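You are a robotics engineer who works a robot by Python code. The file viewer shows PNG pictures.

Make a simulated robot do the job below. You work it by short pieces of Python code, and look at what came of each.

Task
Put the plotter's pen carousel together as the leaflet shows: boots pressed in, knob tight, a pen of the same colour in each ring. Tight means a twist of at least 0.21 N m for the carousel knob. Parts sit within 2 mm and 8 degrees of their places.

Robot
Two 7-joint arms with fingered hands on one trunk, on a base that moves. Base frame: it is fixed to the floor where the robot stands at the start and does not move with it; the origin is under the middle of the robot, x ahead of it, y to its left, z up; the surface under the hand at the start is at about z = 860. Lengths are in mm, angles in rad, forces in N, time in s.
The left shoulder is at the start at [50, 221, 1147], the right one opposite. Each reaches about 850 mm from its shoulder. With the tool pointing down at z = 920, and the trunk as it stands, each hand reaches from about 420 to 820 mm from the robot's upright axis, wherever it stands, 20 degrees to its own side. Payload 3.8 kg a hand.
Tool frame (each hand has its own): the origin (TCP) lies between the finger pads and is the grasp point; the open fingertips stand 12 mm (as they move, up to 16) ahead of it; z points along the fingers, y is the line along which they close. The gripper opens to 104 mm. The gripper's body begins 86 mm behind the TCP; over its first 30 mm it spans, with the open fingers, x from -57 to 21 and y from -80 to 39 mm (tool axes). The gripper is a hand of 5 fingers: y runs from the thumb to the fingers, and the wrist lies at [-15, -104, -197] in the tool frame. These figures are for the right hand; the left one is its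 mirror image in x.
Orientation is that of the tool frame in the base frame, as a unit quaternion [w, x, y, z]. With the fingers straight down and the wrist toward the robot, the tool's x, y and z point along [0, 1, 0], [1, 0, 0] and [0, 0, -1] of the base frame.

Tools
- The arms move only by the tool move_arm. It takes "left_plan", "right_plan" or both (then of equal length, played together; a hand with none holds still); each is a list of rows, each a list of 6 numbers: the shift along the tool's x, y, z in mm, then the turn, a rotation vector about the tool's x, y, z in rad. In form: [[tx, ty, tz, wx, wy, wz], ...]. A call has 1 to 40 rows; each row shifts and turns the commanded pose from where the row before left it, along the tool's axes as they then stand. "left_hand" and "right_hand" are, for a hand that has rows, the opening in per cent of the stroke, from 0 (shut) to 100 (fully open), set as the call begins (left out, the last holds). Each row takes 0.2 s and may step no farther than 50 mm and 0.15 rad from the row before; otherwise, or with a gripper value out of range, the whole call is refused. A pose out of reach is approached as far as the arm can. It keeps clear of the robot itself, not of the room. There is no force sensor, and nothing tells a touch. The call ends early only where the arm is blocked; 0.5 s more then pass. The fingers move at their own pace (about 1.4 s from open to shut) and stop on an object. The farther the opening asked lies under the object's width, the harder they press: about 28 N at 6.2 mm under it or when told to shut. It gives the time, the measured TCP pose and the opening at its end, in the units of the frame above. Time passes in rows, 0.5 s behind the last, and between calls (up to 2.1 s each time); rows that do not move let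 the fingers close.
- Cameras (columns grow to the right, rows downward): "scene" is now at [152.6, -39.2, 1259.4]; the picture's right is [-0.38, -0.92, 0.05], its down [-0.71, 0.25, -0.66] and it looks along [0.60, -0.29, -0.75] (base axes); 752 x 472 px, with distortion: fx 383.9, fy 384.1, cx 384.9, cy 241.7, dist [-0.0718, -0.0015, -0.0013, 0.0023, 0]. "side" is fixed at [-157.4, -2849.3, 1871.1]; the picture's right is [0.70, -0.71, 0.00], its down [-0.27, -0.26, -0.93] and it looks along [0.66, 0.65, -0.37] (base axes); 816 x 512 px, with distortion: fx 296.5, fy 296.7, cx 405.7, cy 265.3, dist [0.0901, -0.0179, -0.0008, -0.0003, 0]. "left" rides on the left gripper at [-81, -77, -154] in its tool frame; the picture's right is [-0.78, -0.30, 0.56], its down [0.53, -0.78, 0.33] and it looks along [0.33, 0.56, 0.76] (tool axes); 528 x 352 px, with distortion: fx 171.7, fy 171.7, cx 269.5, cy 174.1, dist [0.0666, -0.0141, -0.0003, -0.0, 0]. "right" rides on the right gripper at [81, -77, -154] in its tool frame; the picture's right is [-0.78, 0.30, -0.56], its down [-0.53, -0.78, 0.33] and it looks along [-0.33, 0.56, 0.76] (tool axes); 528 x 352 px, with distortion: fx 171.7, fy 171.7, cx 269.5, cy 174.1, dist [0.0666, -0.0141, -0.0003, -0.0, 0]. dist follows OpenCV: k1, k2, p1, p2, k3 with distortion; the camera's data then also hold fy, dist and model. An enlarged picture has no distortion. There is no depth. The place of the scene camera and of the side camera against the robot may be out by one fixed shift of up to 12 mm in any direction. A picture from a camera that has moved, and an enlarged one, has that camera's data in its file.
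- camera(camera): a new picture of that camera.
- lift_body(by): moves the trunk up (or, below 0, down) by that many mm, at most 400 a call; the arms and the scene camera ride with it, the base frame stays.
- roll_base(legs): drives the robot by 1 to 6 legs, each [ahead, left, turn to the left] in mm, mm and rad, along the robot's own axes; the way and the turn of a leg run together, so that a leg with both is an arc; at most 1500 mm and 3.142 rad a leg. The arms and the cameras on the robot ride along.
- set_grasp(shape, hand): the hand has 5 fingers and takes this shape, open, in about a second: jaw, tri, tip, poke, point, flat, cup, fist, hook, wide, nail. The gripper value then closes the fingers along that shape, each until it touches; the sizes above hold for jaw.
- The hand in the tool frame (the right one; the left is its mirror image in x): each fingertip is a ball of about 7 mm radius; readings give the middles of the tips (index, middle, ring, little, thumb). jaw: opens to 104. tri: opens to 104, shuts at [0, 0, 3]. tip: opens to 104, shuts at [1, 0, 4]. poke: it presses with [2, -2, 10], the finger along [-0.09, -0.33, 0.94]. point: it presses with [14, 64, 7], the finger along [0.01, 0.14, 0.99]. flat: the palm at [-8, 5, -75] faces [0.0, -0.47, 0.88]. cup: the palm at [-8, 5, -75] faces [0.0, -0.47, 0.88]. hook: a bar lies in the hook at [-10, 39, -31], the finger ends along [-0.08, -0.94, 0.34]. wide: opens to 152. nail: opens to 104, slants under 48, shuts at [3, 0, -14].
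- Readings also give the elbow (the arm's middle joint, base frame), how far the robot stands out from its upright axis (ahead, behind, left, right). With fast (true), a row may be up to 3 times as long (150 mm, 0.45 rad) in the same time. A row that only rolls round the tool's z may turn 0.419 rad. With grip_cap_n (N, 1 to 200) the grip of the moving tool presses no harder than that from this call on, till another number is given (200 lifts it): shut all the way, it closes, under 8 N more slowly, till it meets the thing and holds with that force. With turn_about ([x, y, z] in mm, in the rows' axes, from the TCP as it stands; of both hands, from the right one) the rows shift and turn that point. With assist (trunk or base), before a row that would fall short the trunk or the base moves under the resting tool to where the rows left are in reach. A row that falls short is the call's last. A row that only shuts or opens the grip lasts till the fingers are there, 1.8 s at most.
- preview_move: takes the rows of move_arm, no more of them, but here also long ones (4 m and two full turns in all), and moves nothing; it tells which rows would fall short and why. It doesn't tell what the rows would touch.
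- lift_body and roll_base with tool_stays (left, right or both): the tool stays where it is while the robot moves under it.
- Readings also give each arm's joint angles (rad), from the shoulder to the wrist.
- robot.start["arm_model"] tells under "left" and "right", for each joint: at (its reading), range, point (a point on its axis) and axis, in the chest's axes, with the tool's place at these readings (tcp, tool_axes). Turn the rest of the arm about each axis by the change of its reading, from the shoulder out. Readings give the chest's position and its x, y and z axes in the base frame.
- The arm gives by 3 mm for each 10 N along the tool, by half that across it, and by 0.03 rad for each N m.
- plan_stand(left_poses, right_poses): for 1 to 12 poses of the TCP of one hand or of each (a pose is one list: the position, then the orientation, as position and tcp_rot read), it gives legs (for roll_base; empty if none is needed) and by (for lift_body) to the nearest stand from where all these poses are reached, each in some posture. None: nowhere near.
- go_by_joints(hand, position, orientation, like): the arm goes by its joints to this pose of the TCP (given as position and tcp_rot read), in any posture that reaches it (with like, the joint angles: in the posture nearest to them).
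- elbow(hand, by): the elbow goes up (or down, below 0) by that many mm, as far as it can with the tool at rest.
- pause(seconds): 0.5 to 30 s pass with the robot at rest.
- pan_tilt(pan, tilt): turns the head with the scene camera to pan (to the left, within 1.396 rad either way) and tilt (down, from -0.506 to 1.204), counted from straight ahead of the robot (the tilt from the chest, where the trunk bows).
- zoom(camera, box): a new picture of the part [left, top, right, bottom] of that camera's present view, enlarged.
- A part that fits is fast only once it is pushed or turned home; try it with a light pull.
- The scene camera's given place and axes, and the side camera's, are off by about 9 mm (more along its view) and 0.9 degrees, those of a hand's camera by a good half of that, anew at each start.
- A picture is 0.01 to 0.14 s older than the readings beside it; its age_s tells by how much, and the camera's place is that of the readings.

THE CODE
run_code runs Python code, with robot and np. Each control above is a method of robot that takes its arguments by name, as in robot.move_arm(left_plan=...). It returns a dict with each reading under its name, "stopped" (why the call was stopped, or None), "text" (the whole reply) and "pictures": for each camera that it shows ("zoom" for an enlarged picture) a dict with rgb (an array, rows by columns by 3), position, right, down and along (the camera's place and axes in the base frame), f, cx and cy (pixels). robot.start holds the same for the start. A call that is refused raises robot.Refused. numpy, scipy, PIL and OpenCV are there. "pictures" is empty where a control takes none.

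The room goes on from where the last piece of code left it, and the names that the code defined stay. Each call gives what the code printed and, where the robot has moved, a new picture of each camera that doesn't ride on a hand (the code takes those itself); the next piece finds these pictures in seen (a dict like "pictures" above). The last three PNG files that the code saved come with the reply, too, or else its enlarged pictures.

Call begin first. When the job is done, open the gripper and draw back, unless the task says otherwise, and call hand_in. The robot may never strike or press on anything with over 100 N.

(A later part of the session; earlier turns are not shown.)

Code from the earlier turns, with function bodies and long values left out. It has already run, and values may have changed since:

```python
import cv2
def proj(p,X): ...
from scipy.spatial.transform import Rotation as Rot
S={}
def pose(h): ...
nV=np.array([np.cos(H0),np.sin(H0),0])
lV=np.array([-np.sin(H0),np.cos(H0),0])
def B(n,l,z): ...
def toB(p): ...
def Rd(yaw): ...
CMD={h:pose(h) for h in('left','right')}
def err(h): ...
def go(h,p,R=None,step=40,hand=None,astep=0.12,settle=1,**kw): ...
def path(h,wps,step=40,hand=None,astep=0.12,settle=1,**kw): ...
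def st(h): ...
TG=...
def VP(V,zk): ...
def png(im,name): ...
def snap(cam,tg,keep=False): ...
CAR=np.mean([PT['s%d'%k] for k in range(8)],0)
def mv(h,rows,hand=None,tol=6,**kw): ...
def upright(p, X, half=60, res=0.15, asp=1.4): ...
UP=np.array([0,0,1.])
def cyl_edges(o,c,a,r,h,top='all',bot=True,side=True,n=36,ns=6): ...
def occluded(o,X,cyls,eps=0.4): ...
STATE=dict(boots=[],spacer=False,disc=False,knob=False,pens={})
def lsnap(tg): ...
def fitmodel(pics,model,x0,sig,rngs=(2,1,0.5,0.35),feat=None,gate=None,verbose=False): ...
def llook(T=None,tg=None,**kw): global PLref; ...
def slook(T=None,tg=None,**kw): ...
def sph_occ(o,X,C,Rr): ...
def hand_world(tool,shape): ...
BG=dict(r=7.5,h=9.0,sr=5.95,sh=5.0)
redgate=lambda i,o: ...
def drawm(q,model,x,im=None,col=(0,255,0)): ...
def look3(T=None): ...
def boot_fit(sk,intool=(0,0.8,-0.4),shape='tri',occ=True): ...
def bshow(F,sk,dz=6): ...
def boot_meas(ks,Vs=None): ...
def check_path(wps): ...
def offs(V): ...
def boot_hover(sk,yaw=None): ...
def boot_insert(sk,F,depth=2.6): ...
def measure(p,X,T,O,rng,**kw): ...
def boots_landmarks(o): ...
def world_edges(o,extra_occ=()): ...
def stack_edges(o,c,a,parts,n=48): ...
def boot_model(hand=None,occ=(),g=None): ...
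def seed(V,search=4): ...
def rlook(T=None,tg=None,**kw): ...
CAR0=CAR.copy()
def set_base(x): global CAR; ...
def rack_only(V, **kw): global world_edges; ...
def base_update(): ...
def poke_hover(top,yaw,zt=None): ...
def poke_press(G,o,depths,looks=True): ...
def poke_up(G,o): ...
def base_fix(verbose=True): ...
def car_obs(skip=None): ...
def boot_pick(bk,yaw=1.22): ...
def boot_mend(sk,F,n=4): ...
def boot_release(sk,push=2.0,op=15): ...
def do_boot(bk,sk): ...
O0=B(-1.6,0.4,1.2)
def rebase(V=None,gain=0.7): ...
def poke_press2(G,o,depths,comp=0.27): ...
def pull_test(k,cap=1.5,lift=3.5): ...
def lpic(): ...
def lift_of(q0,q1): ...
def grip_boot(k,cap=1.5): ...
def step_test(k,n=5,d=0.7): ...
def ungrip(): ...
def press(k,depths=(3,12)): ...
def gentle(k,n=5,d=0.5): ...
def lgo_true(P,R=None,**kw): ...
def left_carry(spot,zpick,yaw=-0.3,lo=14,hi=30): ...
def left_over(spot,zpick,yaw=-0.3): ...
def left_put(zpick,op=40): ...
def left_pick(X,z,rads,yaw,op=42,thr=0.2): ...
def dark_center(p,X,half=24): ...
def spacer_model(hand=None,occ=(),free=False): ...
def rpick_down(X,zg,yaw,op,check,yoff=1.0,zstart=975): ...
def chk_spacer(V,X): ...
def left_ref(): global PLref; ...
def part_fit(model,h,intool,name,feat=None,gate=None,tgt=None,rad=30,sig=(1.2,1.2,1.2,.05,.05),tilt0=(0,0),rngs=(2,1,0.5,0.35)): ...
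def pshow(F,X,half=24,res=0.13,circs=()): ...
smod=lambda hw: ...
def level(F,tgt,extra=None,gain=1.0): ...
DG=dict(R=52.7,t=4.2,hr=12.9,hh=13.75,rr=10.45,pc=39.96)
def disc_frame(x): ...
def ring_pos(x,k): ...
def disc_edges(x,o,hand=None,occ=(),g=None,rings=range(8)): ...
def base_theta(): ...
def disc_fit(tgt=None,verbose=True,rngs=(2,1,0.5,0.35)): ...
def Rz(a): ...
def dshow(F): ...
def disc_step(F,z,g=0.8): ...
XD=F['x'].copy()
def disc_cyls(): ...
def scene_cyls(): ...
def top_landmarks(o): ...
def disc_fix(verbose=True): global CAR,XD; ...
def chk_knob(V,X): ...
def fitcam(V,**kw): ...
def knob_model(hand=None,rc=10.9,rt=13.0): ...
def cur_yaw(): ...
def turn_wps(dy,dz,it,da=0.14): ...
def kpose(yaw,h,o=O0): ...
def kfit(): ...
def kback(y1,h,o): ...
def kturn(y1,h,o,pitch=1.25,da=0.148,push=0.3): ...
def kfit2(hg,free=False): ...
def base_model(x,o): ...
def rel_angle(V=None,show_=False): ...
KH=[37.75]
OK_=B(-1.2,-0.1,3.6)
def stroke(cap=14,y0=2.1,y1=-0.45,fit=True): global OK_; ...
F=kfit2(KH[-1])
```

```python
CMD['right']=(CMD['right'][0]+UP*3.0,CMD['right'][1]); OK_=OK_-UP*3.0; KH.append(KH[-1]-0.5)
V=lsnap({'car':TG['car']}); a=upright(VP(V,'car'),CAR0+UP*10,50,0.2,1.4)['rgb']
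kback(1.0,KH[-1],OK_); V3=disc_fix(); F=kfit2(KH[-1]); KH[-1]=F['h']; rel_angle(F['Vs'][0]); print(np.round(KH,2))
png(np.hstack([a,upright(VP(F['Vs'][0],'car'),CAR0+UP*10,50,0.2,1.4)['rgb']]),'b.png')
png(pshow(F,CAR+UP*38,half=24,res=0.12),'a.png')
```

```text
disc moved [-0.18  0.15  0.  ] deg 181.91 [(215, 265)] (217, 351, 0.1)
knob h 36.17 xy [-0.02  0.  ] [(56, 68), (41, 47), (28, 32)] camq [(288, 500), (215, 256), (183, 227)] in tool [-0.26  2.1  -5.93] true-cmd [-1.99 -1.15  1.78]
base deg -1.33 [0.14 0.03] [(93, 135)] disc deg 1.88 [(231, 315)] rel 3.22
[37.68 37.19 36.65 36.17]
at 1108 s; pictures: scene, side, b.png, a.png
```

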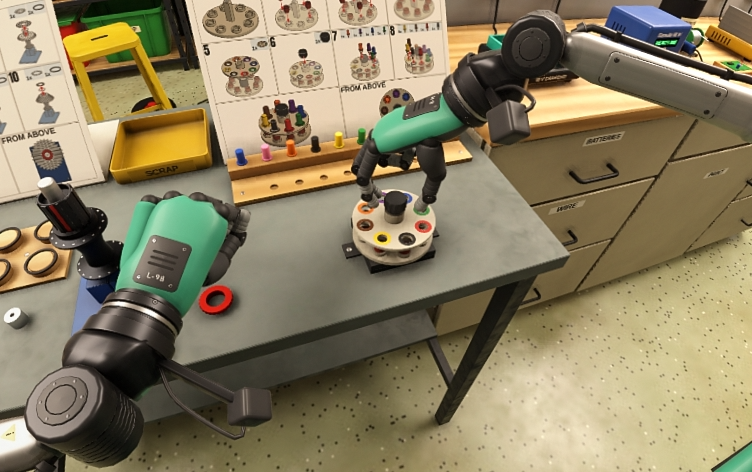

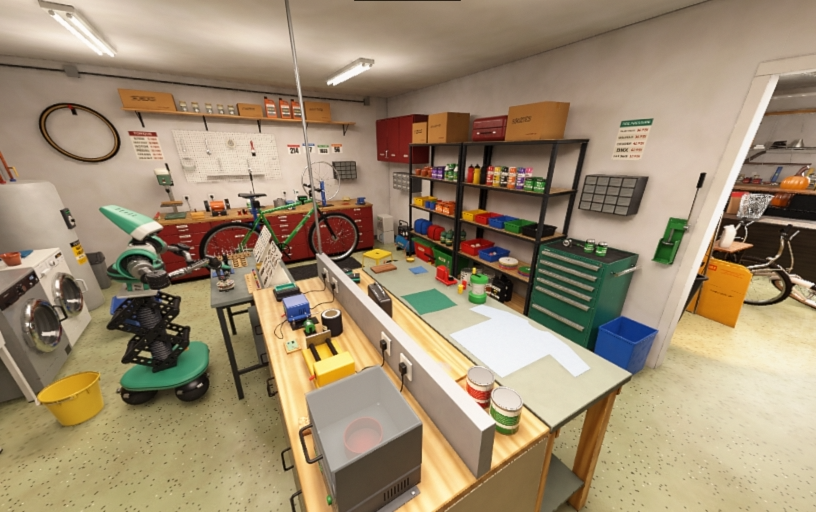

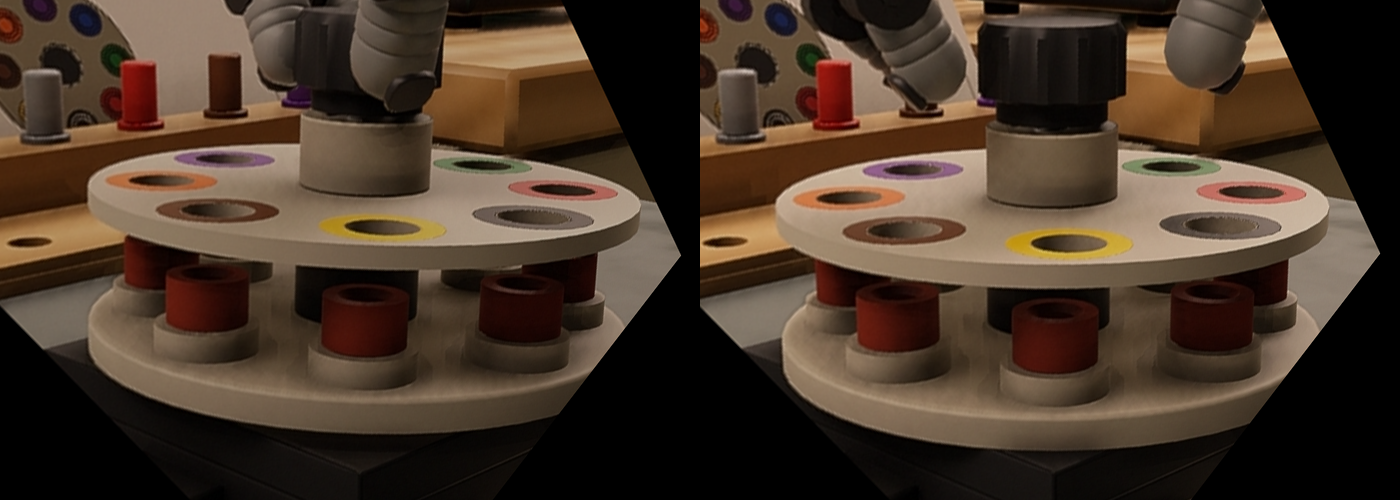

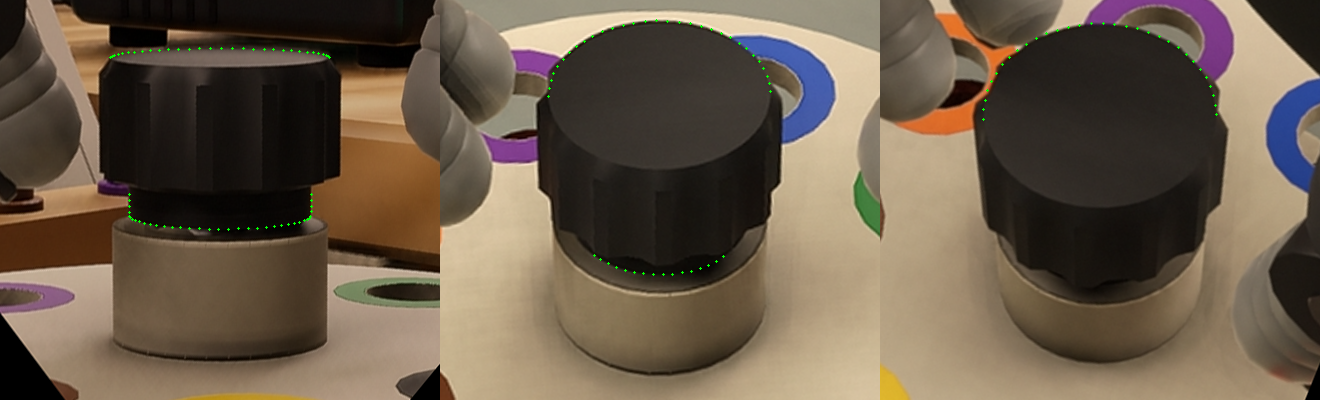

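```python
def tip_fit():
    tg={'car':TG['car'],'p0':TG['p0'],'p1':TG['p1'],'p2':TG['p2'],'p3':TG['p3']}
    keep=STATE['more']; STATE['more']=[]
    try:
        V3=snap('scene',tg); V3['d']=np.zeros(6); fitcam(V3,rngs=(1.5,0.8,0.5,0.35),sp=0.7,sr=0.001)
        V1=lsnap(tg); V1['d0']=V1['d'].copy(); fitcam(V1,rngs=(1.5,0.8,0.5,0.35),sp=0.5,sr=0.001)
    finally: STATE['more']=keep
    hw=hand_world(pose('right'),'tri'); best=None
    for rn in ((1.5,0.8,0.5,0.35),(4,2.5,1.5,0.8,0.5,0.35)):
        x,sd,q=fitmodel([VP(V3,'car'),VP(V1,'car')],lambda x,o:disc_edges(x,o,hw,disc_cyls()[1:]),XD,[2,2,1,.04,.04,.04],rngs=rn)
        if best is None or q[0][0]+q[1][0]>best[0]: best=(q[0][0]+q[1][0],x,q)
        if q[0][0]+q[1][0]>0.55*(q[0][1]+q[1][1]): break
    _,x,q=best; d=x[:3]-XD[:3]+28*(x[3]*nV+x[4]*lV)
    print('  tip',(x[3:5]*1000).round(),'knob shift',toB(d),'deg %.2f'%(np.degrees(x[5])-180),q,V3['q'][:2],V1['q'][:2]); return d,x,V1
def stroke2(cap=14,y0=1.9,y1=-0.3,parts=2,push=0.8):
    global OK_
    kback(y0,KH[-1],OK_); disc_fix(False); F=kfit2(KH[-1])
    if abs(F['h']-KH[-1])<0.9: KH[-1]=F['h']
    if F['Vs'][2]['q'][0]>90:
        d=toB(F['off']-OK_); OK_=OK_+B(0.5*d[0],0.5*d[1],0.8*d[2])
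    go('right',*kpose(y0,KH[-1],OK_),step=2,settle=0)
    mv('right',[[0]*6],hand=0,grip_cap_n=cap); op=S['right_opening']; it=np.array([-0.6,1.0,-6.5]); dy=(y1-y0)/parts
    go('right',CMD['right'][0]-UP*push,None,step=2,settle=0)
    for j in range(parts):
        d,x,_=tip_fit(); d=d*[1,1,0]
        if np.linalg.norm(d)>0.8: go('right',CMD['right'][0]-0.8*d,None,step=2,settle=0); it=it+0.5*CMD['right'][1].T@d
        path('right',turn_wps(dy,dy*1.2/2/np.pi,it,0.148),astep=0.149,settle=1)
    tip_fit(); KH.append(KH[-1]-(y0-y1)*1.2/2/np.pi); print('open',op,S['right_opening'],'err',err('right')[0].round(1),(err('right')[1]*1000).round())
OK_=B(-1.7,-0.5,1.6)
stroke2(); stroke2()
kback(1.0,KH[-1],OK_); V3=disc_fix(); F=kfit2(KH[-1]); KH[-1]=F['h']; rel_angle(F['Vs'][0]); print(np.round(KH,2))
png(pshow(F,CAR+UP*38,half=24,res=0.12),'a.png')
```

```text
knob h 36.18 xy [-0.06 -0.  ] [(45, 50), (28, 34), (22, 32)] camq [(300, 472), (187, 220), (149, 220)] in tool [-1.69  1.54 -6.16] true-cmd [-2.45 -1.34  1.92]
  tip [-5.  1.] knob shift [-0.21 -0.13 -0.16] deg 1.95 [(163, 231), (234, 315)] (213, 355) (246, 431)
  tip [-5.  1.] knob shift [ 0.33  0.12 -0.15] deg 1.19 [(177, 238), (229, 315)] (230, 340) (243, 429)
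  tip [-5. -9.] knob shift [ 0.29 -0.48  0.21] deg 1.29 [(204, 256), (227, 313)] (240, 341) (264, 446)
open 22.9 22.4 err [-1.7 -0.1  2. ] [ 8. -0. -2.]
knob h 35.78 xy [-0.08  0.01] [(46, 51), (28, 32), (27, 32)] camq [(300, 478), (186, 221), (153, 216)] in tool [-1.03  2.64 -6.22] true-cmd [-1.89 -2.5   2.13]
  tip [-5.  2.] knob shift [-0.31 -0.14 -0.12] deg 1.94 [(148, 233), (239, 315)] (228, 355) (245, 436)
  tip [-4.  2.] knob shift [ 0.27 -0.02 -0.1 ] deg 1.91 [(205, 245), (236, 315)] (213, 336) (243, 439)
  tip [-4. -0.] knob shift [ 0.26 -0.13 -0.07] deg 1.90 [(231, 254), (224, 312)] (254, 343) (252, 446)
open 22.4 23.8 err [-2.3 -1.1  2.5] [10. -2. -3.]
disc moved [ 0.5  -0.09  0.  ] deg 181.82 [(208, 263)] (214, 345, 0.09)
knob h 35.30 xy [0.   0.03] [(51, 68), (41, 47), (29, 32)] camq [(313, 522), (212, 252), (176, 217)] in tool [-0.02  2.49 -6.14] true-cmd [-1.82 -3.31  2.37]
base deg -1.43 [0.12 0.02] [(94, 135)] disc deg 1.90 [(234, 315)] rel 3.33
[37.68 37.19 36.65 36.18 35.78 35.3 ]
at 1134 s; pictures: scene, side, a.png
```

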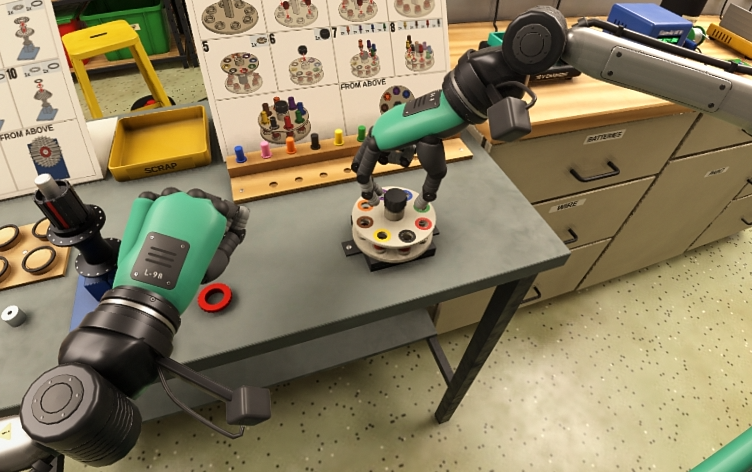

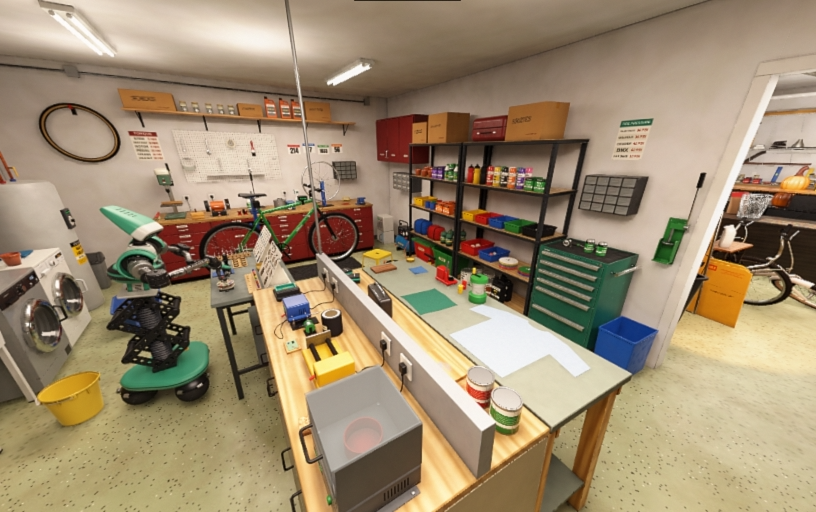

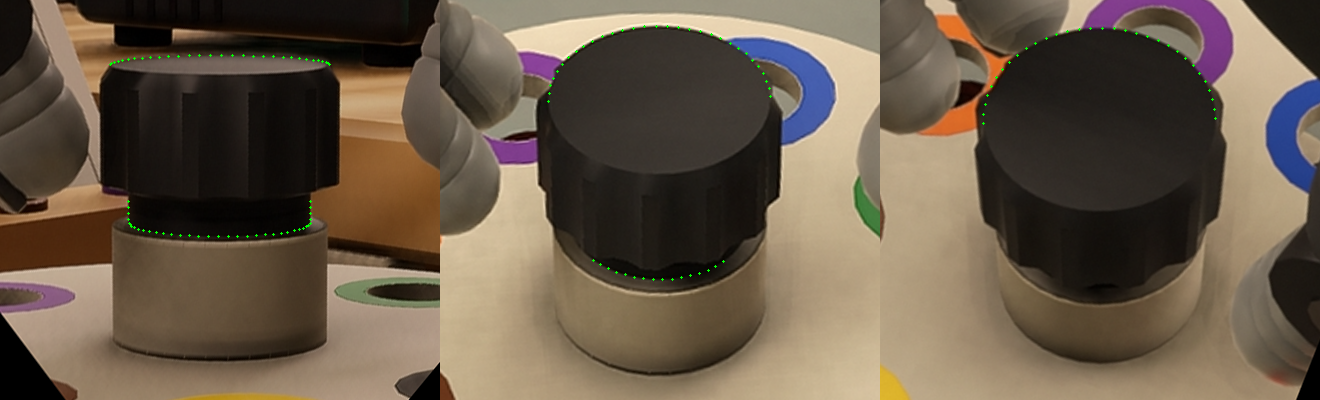

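```python
rebase(F['Vs'][2],gain=0.9)
R=Rd(1.0); G=np.r_[CAR[:2],922.8]-R[:,1]*1.0
go('right',G+UP*8-O0,R,step=4,settle=1); tg={'car':TG['car'],'t':(CAR+UP*35,34)}; V=rlook(tg=tg); o=offs(V); print(toB(o),V['q'])
go('right',G-0.5*(o+O0),R,step=3,settle=1); V=rlook(tg=tg); print(toB(V['tool'][0]-G),V['q'])
mv('right',[[0]*6]*2,hand=0,grip_cap_n=5); st('right')
d,x,V1=tip_fit(); 
png(upright(VP(V1,'car'),CAR0+UP*22,40,0.14,1.6)['rgb'],'a.png')
```

```text
rebase [-0.2  -3.34  1.06] (176, 217, 0.06)
[-1.57  0.44  1.62] (165, 206, 0.07)
[0.26 0.02 0.17] (147, 193, 0.06)
right t 1137.8 cmdB [ 463.2 -311.   921.4] err [-1.8  0.8  1.6] [5. 5. 0.] open 21.3 J [ 1.46  1.27 -1.37  2.04  1.67 -0.94 -0.3 ] elb [ 158. -610. 1126.]
  tip [5. 7.] knob shift [ 0.16 -0.26 -0.11] deg 1.89 [(182, 237), (171, 277)] (235, 433) (210, 396)
at 1138 s; pictures: scene, side, a.png
```

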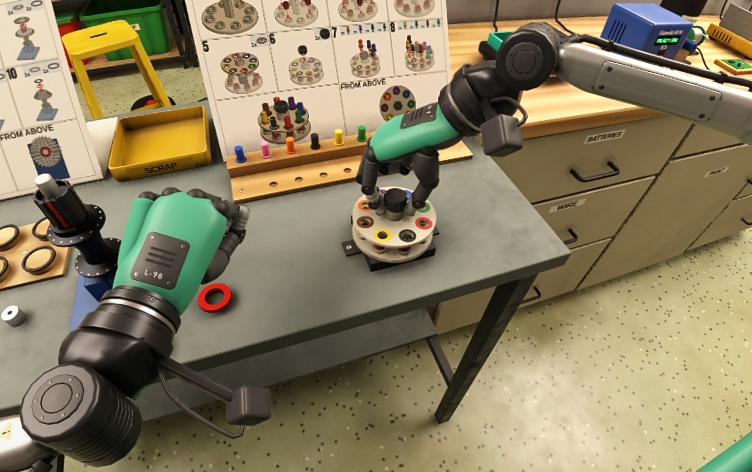

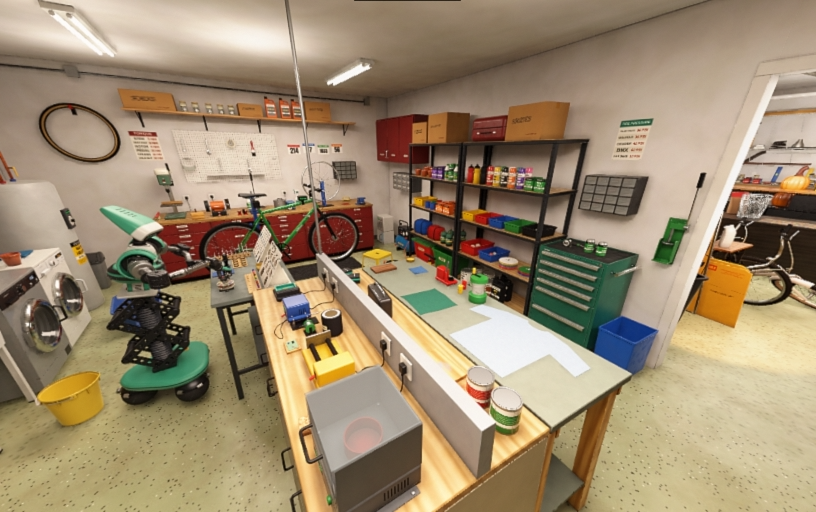

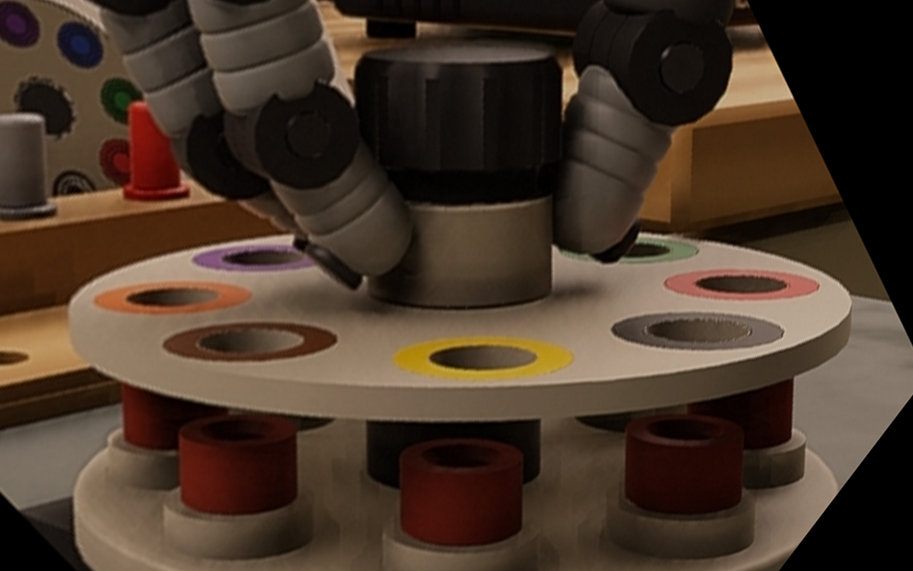

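```python
r=3.3
for i in range(5):
    dy=-np.radians(min(r*0.8,2.0)); path('right',turn_wps(dy,0,(0,1,0)),settle=1)
    XD[5]+=dy*0.8; r=rel_angle(); 
    if r<0.5: break
mv('right',[[0]*6]*2,hand=40); go('right',CMD['right'][0]+UP*15,None,step=6); disc_fix(); rel_angle(show_=True)
```

```text
base deg -1.40 [0.22 0.08] [(93, 135)] disc deg 0.35 [(193, 277)] rel 1.75
base deg -1.46 [0.3  0.16] [(95, 135)] disc deg -0.79 [(198, 275)] rel 0.68
base deg -1.46 [0.2  0.09] [(93, 135)] disc deg -1.12 [(192, 274)] rel 0.34
disc moved [ 0.06 -0.3   0.  ] deg 178.66 [(211, 258)] (208, 347, 0.09)
base deg -1.49 [0.09 0.11] [(90, 135)] disc deg -1.30 [(226, 315)] rel 0.19
at 1142 s; pictures: scene, side, b.png
```

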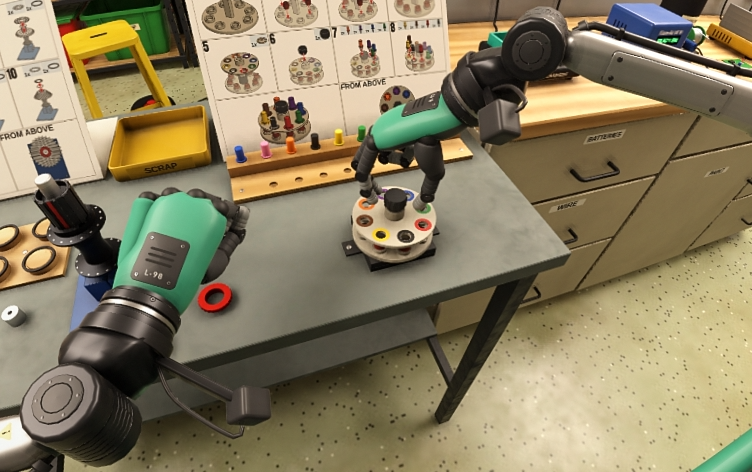

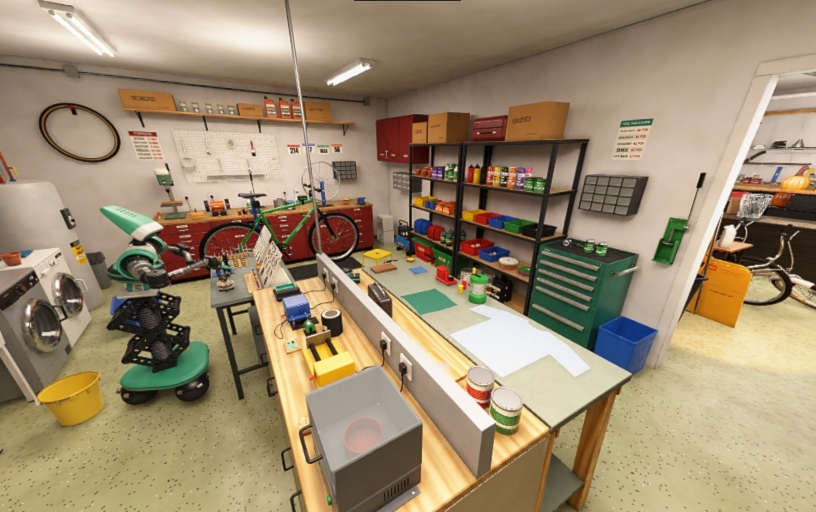

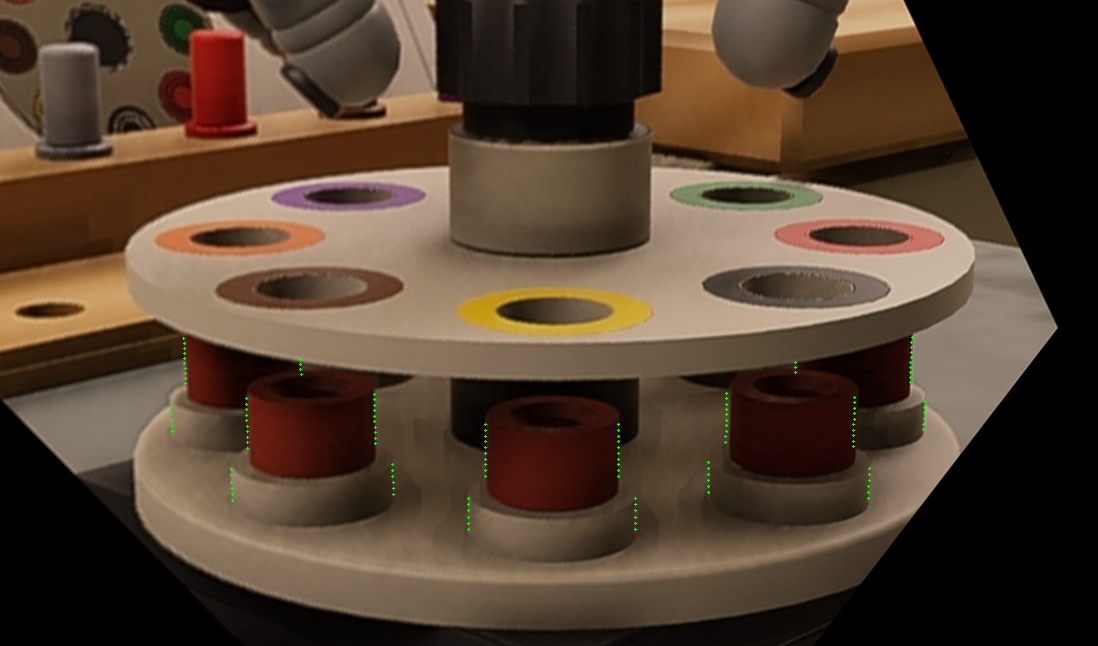

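```python
def unwrap(p,top,a0,span=1.5,r=14.3,z0=-1,z1=18,res=0.1):
    an=a0+np.arange(-span,span,res/r); zz=np.arange(z0,z1,res); A_,Z_=np.meshgrid(an,zz)
    X=top+r*np.c_[np.cos(A_).ravel(),np.sin(A_).ravel(),0*A_.ravel()]-np.outer(Z_.ravel(),UP)
    uv=proj(p,X).astype(np.float32).reshape(*A_.shape,2)
    im=cv2.remap(np.asarray(p['rgb']).astype(np.uint8),uv[...,0],uv[...,1],cv2.INTER_CUBIC)
    return (255*np.clip(im/110.,0,1)**0.8).astype(np.uint8)
def kstate(h):
    tg={'car':TG['car'],'t':(CAR+UP*47,26)}; Vl=llook(tg=tg); Vr=rlook(tg=tg); top=CAR+UP*(h+19)
    pl=VP(Vl,'t'); pr=VP(Vr,'t'); al=np.arctan2(*(pl['position']-top)[[1,0]]); ar=np.arctan2(*(pr['position']-top)[[1,0]])
    ey=Rot.from_matrix(Vr['tool'][1]@CMD['right'][1].T).as_rotvec()[2]
    print('yaw %.2f'%cur_yaw(),'yaw err read %.1f cam %.1f'%(err('right')[1][2]*1000,ey*1000),'open',S['right_opening'],Vr['q'][:2],end=' | '); r=rel_angle(Vl)
    return np.hstack([unwrap(pl,top,al,1.2,z0=7),unwrap(pr,top,ar,1.2,z0=7)]),ey,r
OK_=O0.copy(); KH[-1]=35.3
kback(1.9,KH[-1],OK_); F=kfit2(KH[-1]); OK_=0.5*(OK_+F['off']); go('right',*kpose(1.9,KH[-1],OK_),step=2,settle=0)
mv('right',[[0]*6],hand=0,grip_cap_n=14); go('right',CMD['right'][0]-UP*0.8,None,step=2,settle=1); tip_fit()
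ims=[kstate(35.2)[0]]; it=np.array([-0.6,1.0,-6.5])
for j in range(7):
    path('right',turn_wps(-0.28,-0.05,it,0.148),astep=0.149,settle=1); im,ey,r=kstate(35.1); ims.append(im)
    if abs(r)>1.0 or ey>0.012: break
png(np.vstack(ims),'a.png')
```

```text
knob h 35.26 xy [-0.07  0.33] [(35, 48), (28, 35), (26, 32)] camq [(304, 469), (191, 222), (151, 214)] in tool [-1.4  1.3 -7. ] true-cmd [-2.37  0.23  0.65]
  tip [-5.  2.] knob shift [ 0.08 -0.15 -0.18] deg -1.30 [(167, 233), (215, 315)] (224, 356) (242, 427)
yaw 1.90 yaw err read -0.2 cam 1.2 open 23.2 (136, 198) | base deg -1.45 [0.11 0.12] [(95, 135)] disc deg -1.21 [(231, 314)] rel 0.23
yaw 1.62 yaw err read 1.6 cam 2.6 open 23.1 (115, 206) | base deg -2.02 [-0.06  0.07] [(86, 136)] disc deg -1.48 [(237, 315)] rel 0.54
yaw 1.34 yaw err read -2.3 cam -0.8 open 23.1 (96, 204) | base deg -2.61 [-0.2   0.05] [(78, 135)] disc deg -1.87 [(223, 315)] rel 0.74
yaw 1.06 yaw err read -1.5 cam -1.0 open 23.1 (82, 200) | base deg -2.49 [-0.11  0.07] [(79, 135)] disc deg -1.85 [(82, 315)] rel 0.64
yaw 0.78 yaw err read -2.6 cam -1.2 open 20.9 (85, 223) | base deg -2.71 [-0.2   0.07] [(74, 135)] disc deg -1.99 [(240, 315)] rel 0.72
yaw 0.50 yaw err read -4.0 cam -4.0 open 20.5 (81, 195) | base deg -2.54 [-0.12  0.09] [(83, 136)] disc deg -1.92 [(241, 315)] rel 0.62
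yaw 0.22 yaw err read -4.8 cam -1.6 open 20.1 (103, 206) | base deg -2.38 [-0.16  0.05] [(83, 136)] disc deg -1.88 [(147, 315)] rel 0.51
yaw -0.06 yaw err read -4.4 cam -1.7 open 20.0 (84, 209) | base deg -2.41 [-0.08  0.11] [(72, 138)] disc deg -2.42 [(146, 315)] rel -0.01
at 1155 s; pictures: scene, side, a.png
```

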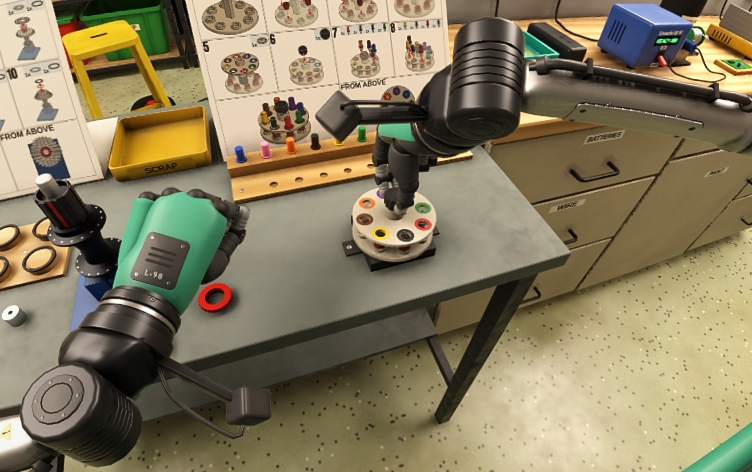

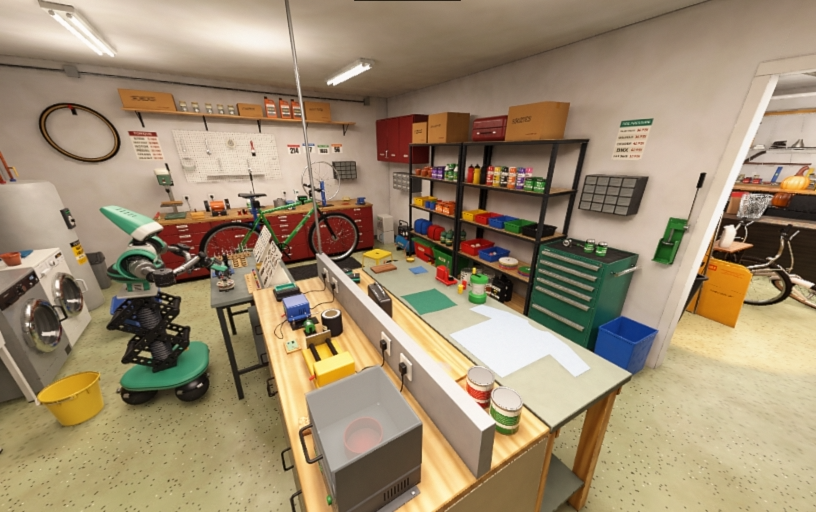

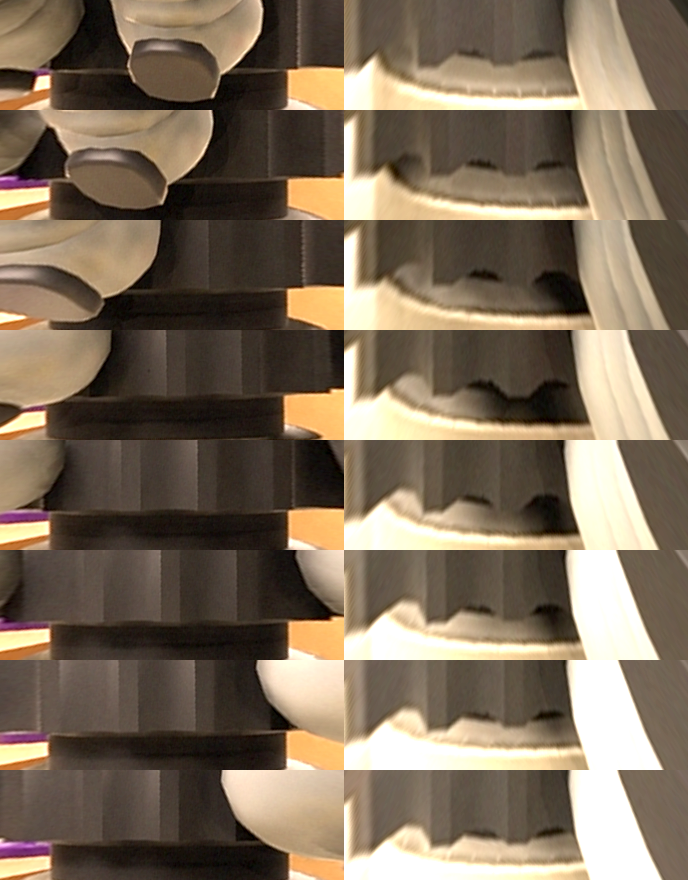

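```python
d,x,V1=tip_fit(); a=upright(VP(V1,'car'),CAR0-UP*3,45,0.15,1.2)['rgb']
kback(1.2,34.95,OK_); V3=disc_fix(); F=kfit2(34.95); KH.append(F['h']); rel_angle(F['Vs'][0])
Vs=snap('scene',{'t':(CAR-UP*10,75)}); Vr=snap('right',{'t':(CAR-UP*10,75)})
png(np.hstack([a,upright(VP(F['Vs'][0],'car'),CAR0-UP*3,45,0.15,1.2)['rgb']]),'b.png')
png(np.hstack([upright(VP(V,'t'),CAR-UP*10,70,0.25,1.2)['rgb'] for V in (Vs,Vr)]),'c.png')
png(pshow(F,CAR+UP*38,half=24,res=0.12),'a.png')
```

```text
tip [ 11. -12.] knob shift [ 0.63 -0.65  0.88] deg -2.31 [(232, 249), (229, 315)] (226, 337) (255, 447)
disc moved [-0.13  0.03  0.  ] deg 178.39 [(216, 264)] (207, 326, 0.1)
knob h 34.91 xy [0.04 0.3 ] [(45, 68), (44, 47), (25, 33)] camq [(308, 502), (212, 255), (176, 226)] in tool [-0.5   0.56 -4.85] true-cmd [-1.84  1.06  2.54]
base deg -1.42 [0.16 0.2 ] [(90, 135)] disc deg -1.71 [(228, 315)] rel -0.30
at 1159 s; pictures: scene, side, b.png, c.png, a.png
```

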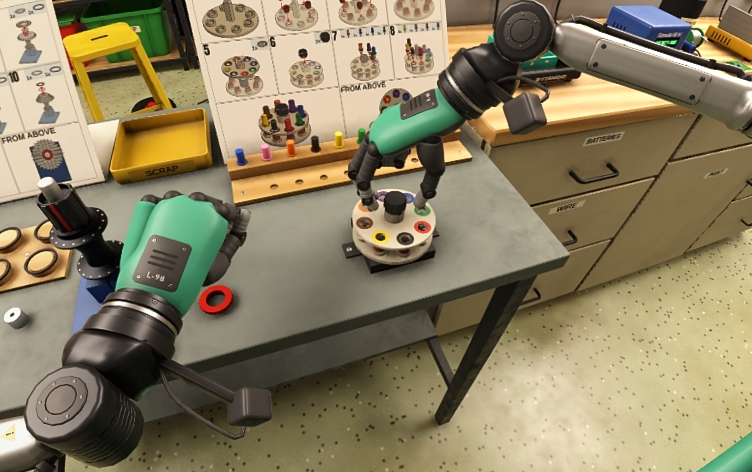

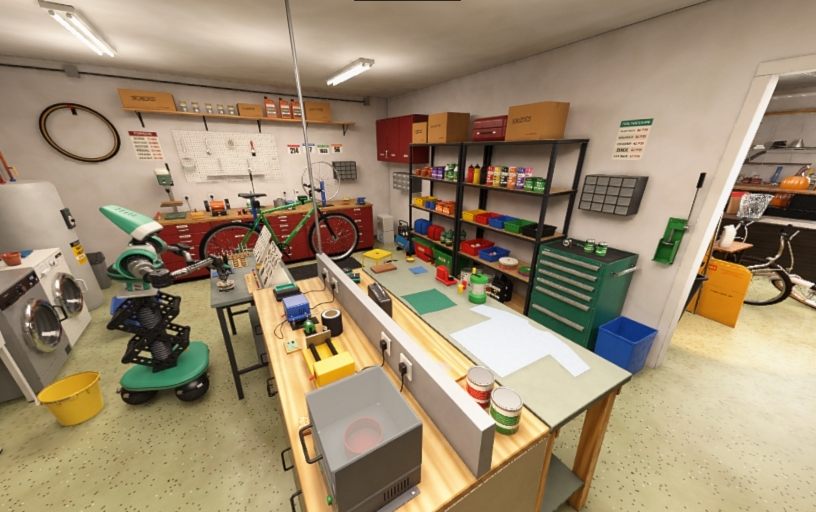

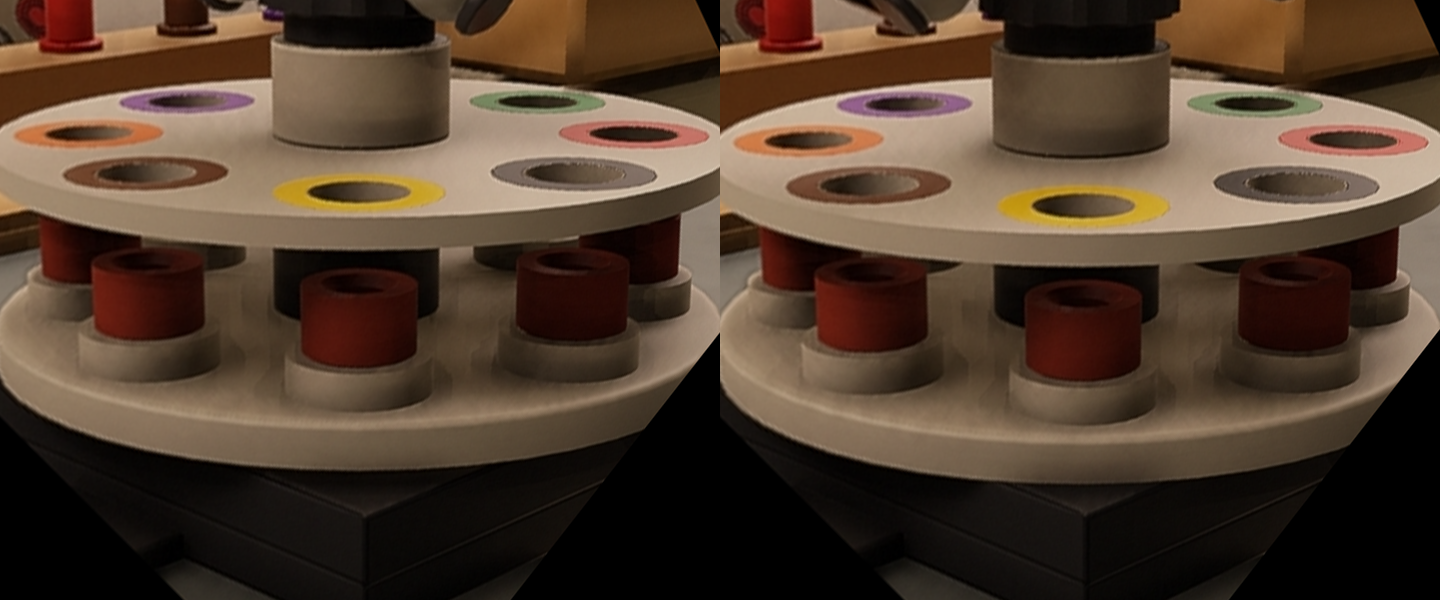

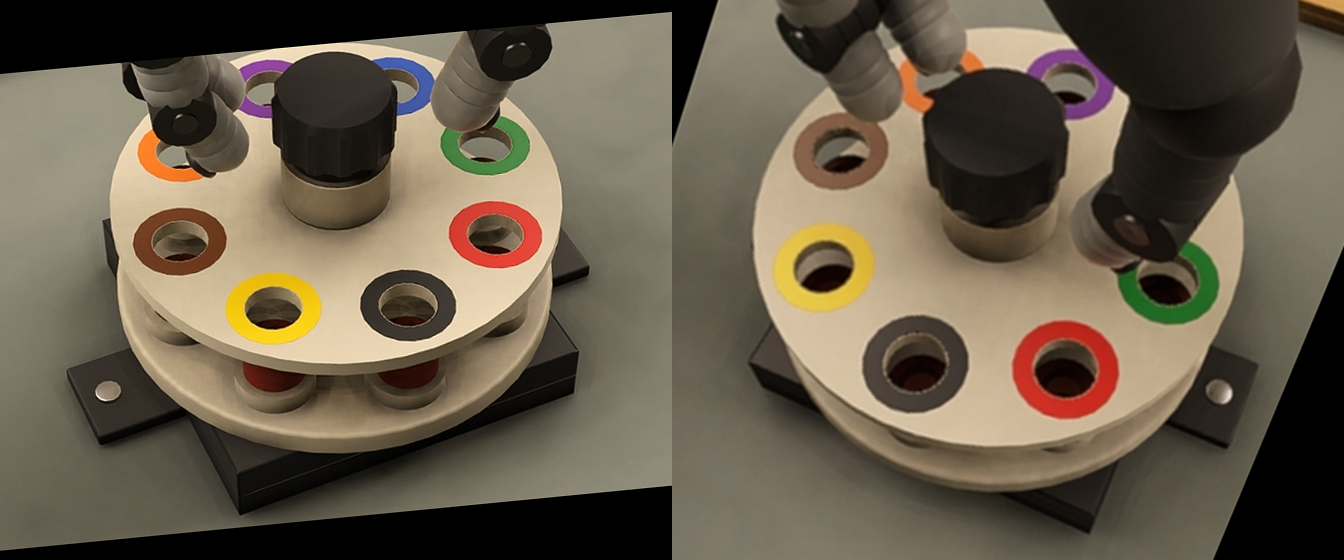

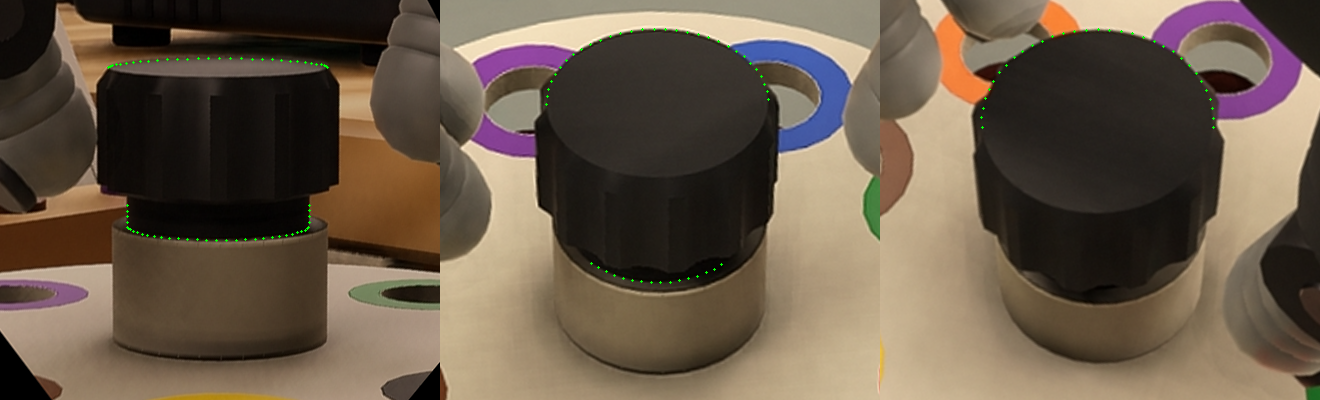

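```python
OK_=0.3*O0+0.7*F['off']
kback(1.6,33.9,OK_); F=kfit2(34.9); OK_=0.5*(OK_+F['off']); go('right',*kpose(1.6,33.9,OK_),step=2,settle=1)
ims=[kstate(34.9)[0]]
mv('right',[[0]*6],hand=0,grip_cap_n=16); go('right',CMD['right'][0]-UP*2.0,None,step=2,settle=1); tip_fit()
ims.append(kstate(34.9)[0]); it=np.array([-0.6,1.0,-7.5])
for j in range(6):
    path('right',turn_wps(-0.2,-0.03,it,0.11),astep=0.149,settle=1); im,ey,r=kstate(34.9); ims.append(im)
    if abs(r)>1.2 or ey>0.010: break
tip_fit(); png(np.vstack(ims),'a.png')
```

```text
knob h 34.86 xy [0.04 0.34] [(40, 45), (45, 47), (26, 33)] camq [(288, 434), (203, 243), (155, 216)] in tool [-0.79  2.12 -7.49] true-cmd [-1.9   0.14  2.09]
yaw 1.60 yaw err read -0.5 cam 1.4 open 42.3 (158, 213) | base deg -1.41 [0.21 0.15] [(87, 135)] disc deg -1.58 [(229, 308)] rel -0.17
  tip [-5.  2.] knob shift [ 0.09 -0.08 -0.11] deg -1.45 [(189, 241), (229, 313)] (199, 343) (233, 410)
yaw 1.60 yaw err read -0.5 cam -1.3 open 21.4 (154, 204) | base deg -1.36 [0.2  0.16] [(95, 135)] disc deg -1.51 [(225, 313)] rel -0.14
yaw 1.40 yaw err read 5.1 cam 5.1 open 20.8 (167, 206) | base deg -1.35 [0.23 0.14] [(92, 135)] disc deg -1.89 [(229, 312)] rel -0.55
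yaw 1.20 yaw err read 0.3 cam 3.1 open 21.2 (144, 200) | base deg -1.29 [0.26 0.14] [(95, 135)] disc deg -2.05 [(225, 308)] rel -0.76
yaw 1.00 yaw err read 2.8 cam 5.6 open 21.1 (129, 190) | base deg -1.40 [0.07 0.12] [(94, 135)] disc deg -2.18 [(230, 309)] rel -0.78
yaw 0.80 yaw err read -2.0 cam -0.6 open 21.0 (91, 206) | base deg -1.55 [0.1  0.13] [(96, 135)] disc deg -2.60 [(223, 311)] rel -1.05
yaw 0.60 yaw err read 7.6 cam 4.2 open 20.8 (74, 210) | base deg -2.69 [0.13 0.17] [(89, 135)] disc deg -3.85 [(227, 313)] rel -1.16
yaw 0.40 yaw err read 2.0 cam 0.2 open 20.8 (70, 192) | base deg -2.71 [0.18 0.11] [(96, 135)] disc deg -3.89 [(236, 315)] rel -1.18
  tip [-3.  2.] knob shift [-0.25  0.27 -0.25] deg -3.96 [(209, 231), (245, 315)] (251, 365) (235, 408)
at 1168 s; pictures: scene, side, a.png
```

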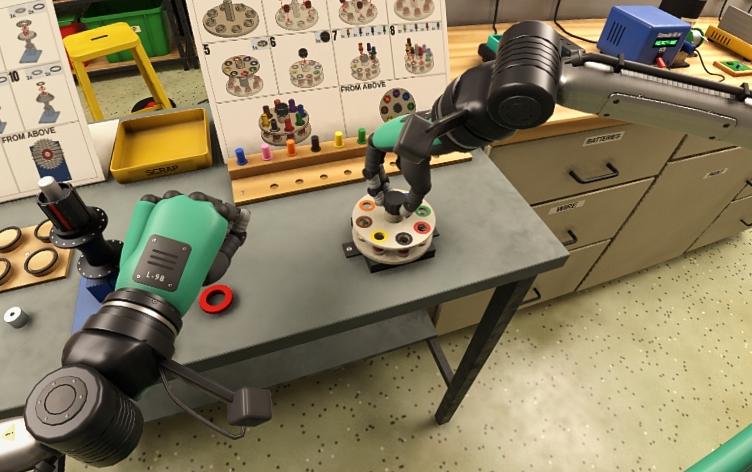

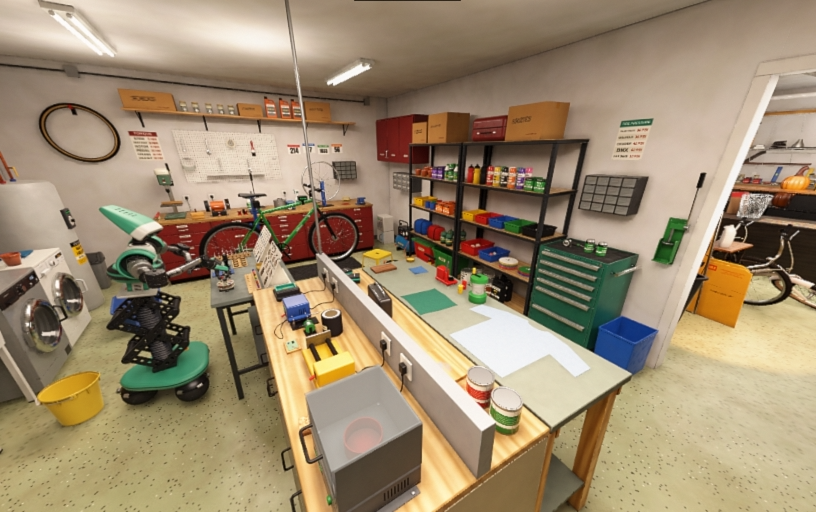

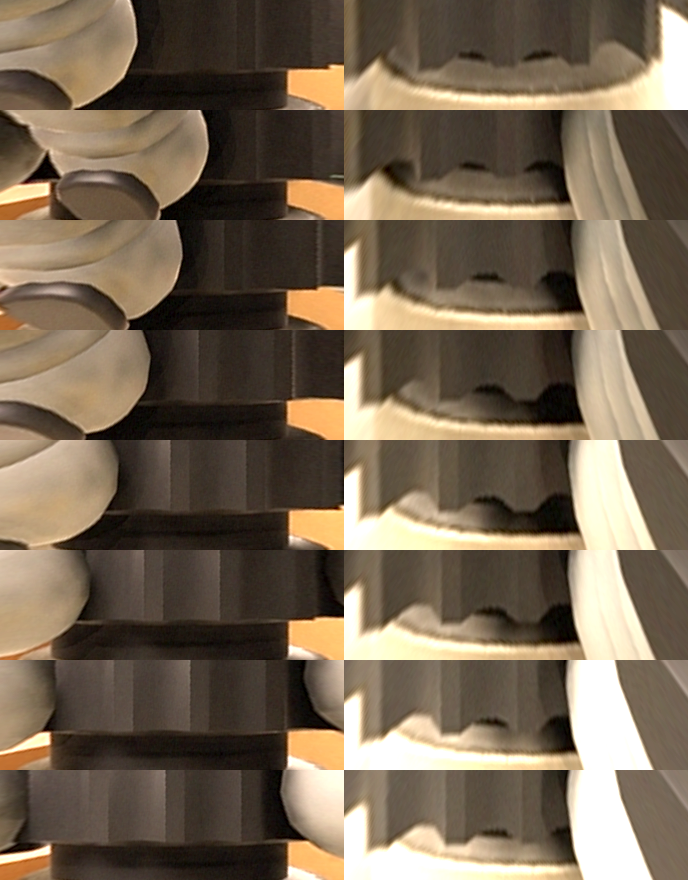

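```python
XD[5]=np.radians(180-3.9); disc_fix()
ims=[kstate(34.7)[0]]
for j in range(4):
    path('right',turn_wps(-0.2,-0.03,it,0.11),astep=0.149,settle=1); im,ey,r=kstate(34.7); ims.append(im)
    if abs(r)>1.9 or ey>0.012: break
tip_fit(); png(np.vstack(ims),'a.png'); st('right')
```

```text
disc moved [-0.34  0.32  0.  ] deg 176.10 [(198, 230)] (246, 365, 0.1)
yaw 0.40 yaw err read 2.0 cam 1.1 open 20.8 (163, 196) | base deg -2.67 [0.26 0.16] [(86, 135)] disc deg -3.94 [(235, 315)] rel -1.27
yaw 0.20 yaw err read 3.9 cam 3.5 open 21.2 (162, 194) | base deg -2.73 [0.16 0.16] [(83, 135)] disc deg -4.08 [(228, 312)] rel -1.35
yaw -0.00 yaw err read 4.0 cam 5.6 open 21.2 (160, 204) | base deg -2.73 [0.19 0.14] [(80, 135)] disc deg -4.17 [(229, 311)] rel -1.44
yaw -0.20 yaw err read 7.5 cam 9.9 open 21.1 (165, 205) | base deg -2.69 [0.21 0.13] [(88, 135)] disc deg -4.24 [(225, 309)] rel -1.55
yaw -0.40 yaw err read 6.7 cam 7.3 open 20.4 (145, 195) | base deg -2.70 [0.17 0.15] [(86, 135)] disc deg -4.34 [(226, 312)] rel -1.64
  tip [-4. -4.] knob shift [-0.07 -0.22 -0.12] deg -4.29 [(209, 260), (228, 312)] (242, 348) (236, 432)
right t 1171.1 cmdB [ 463.3 -309.6  931.6] err [-0.5  2.6  3.6] [ 1. -4.  7.] open 20.4 J [ 1.52  1.04 -1.43  2.27  0.84 -1.63  1.58] elb [ 219. -579. 1120.]
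at 1171 s; pictures: scene, side, a.png
```

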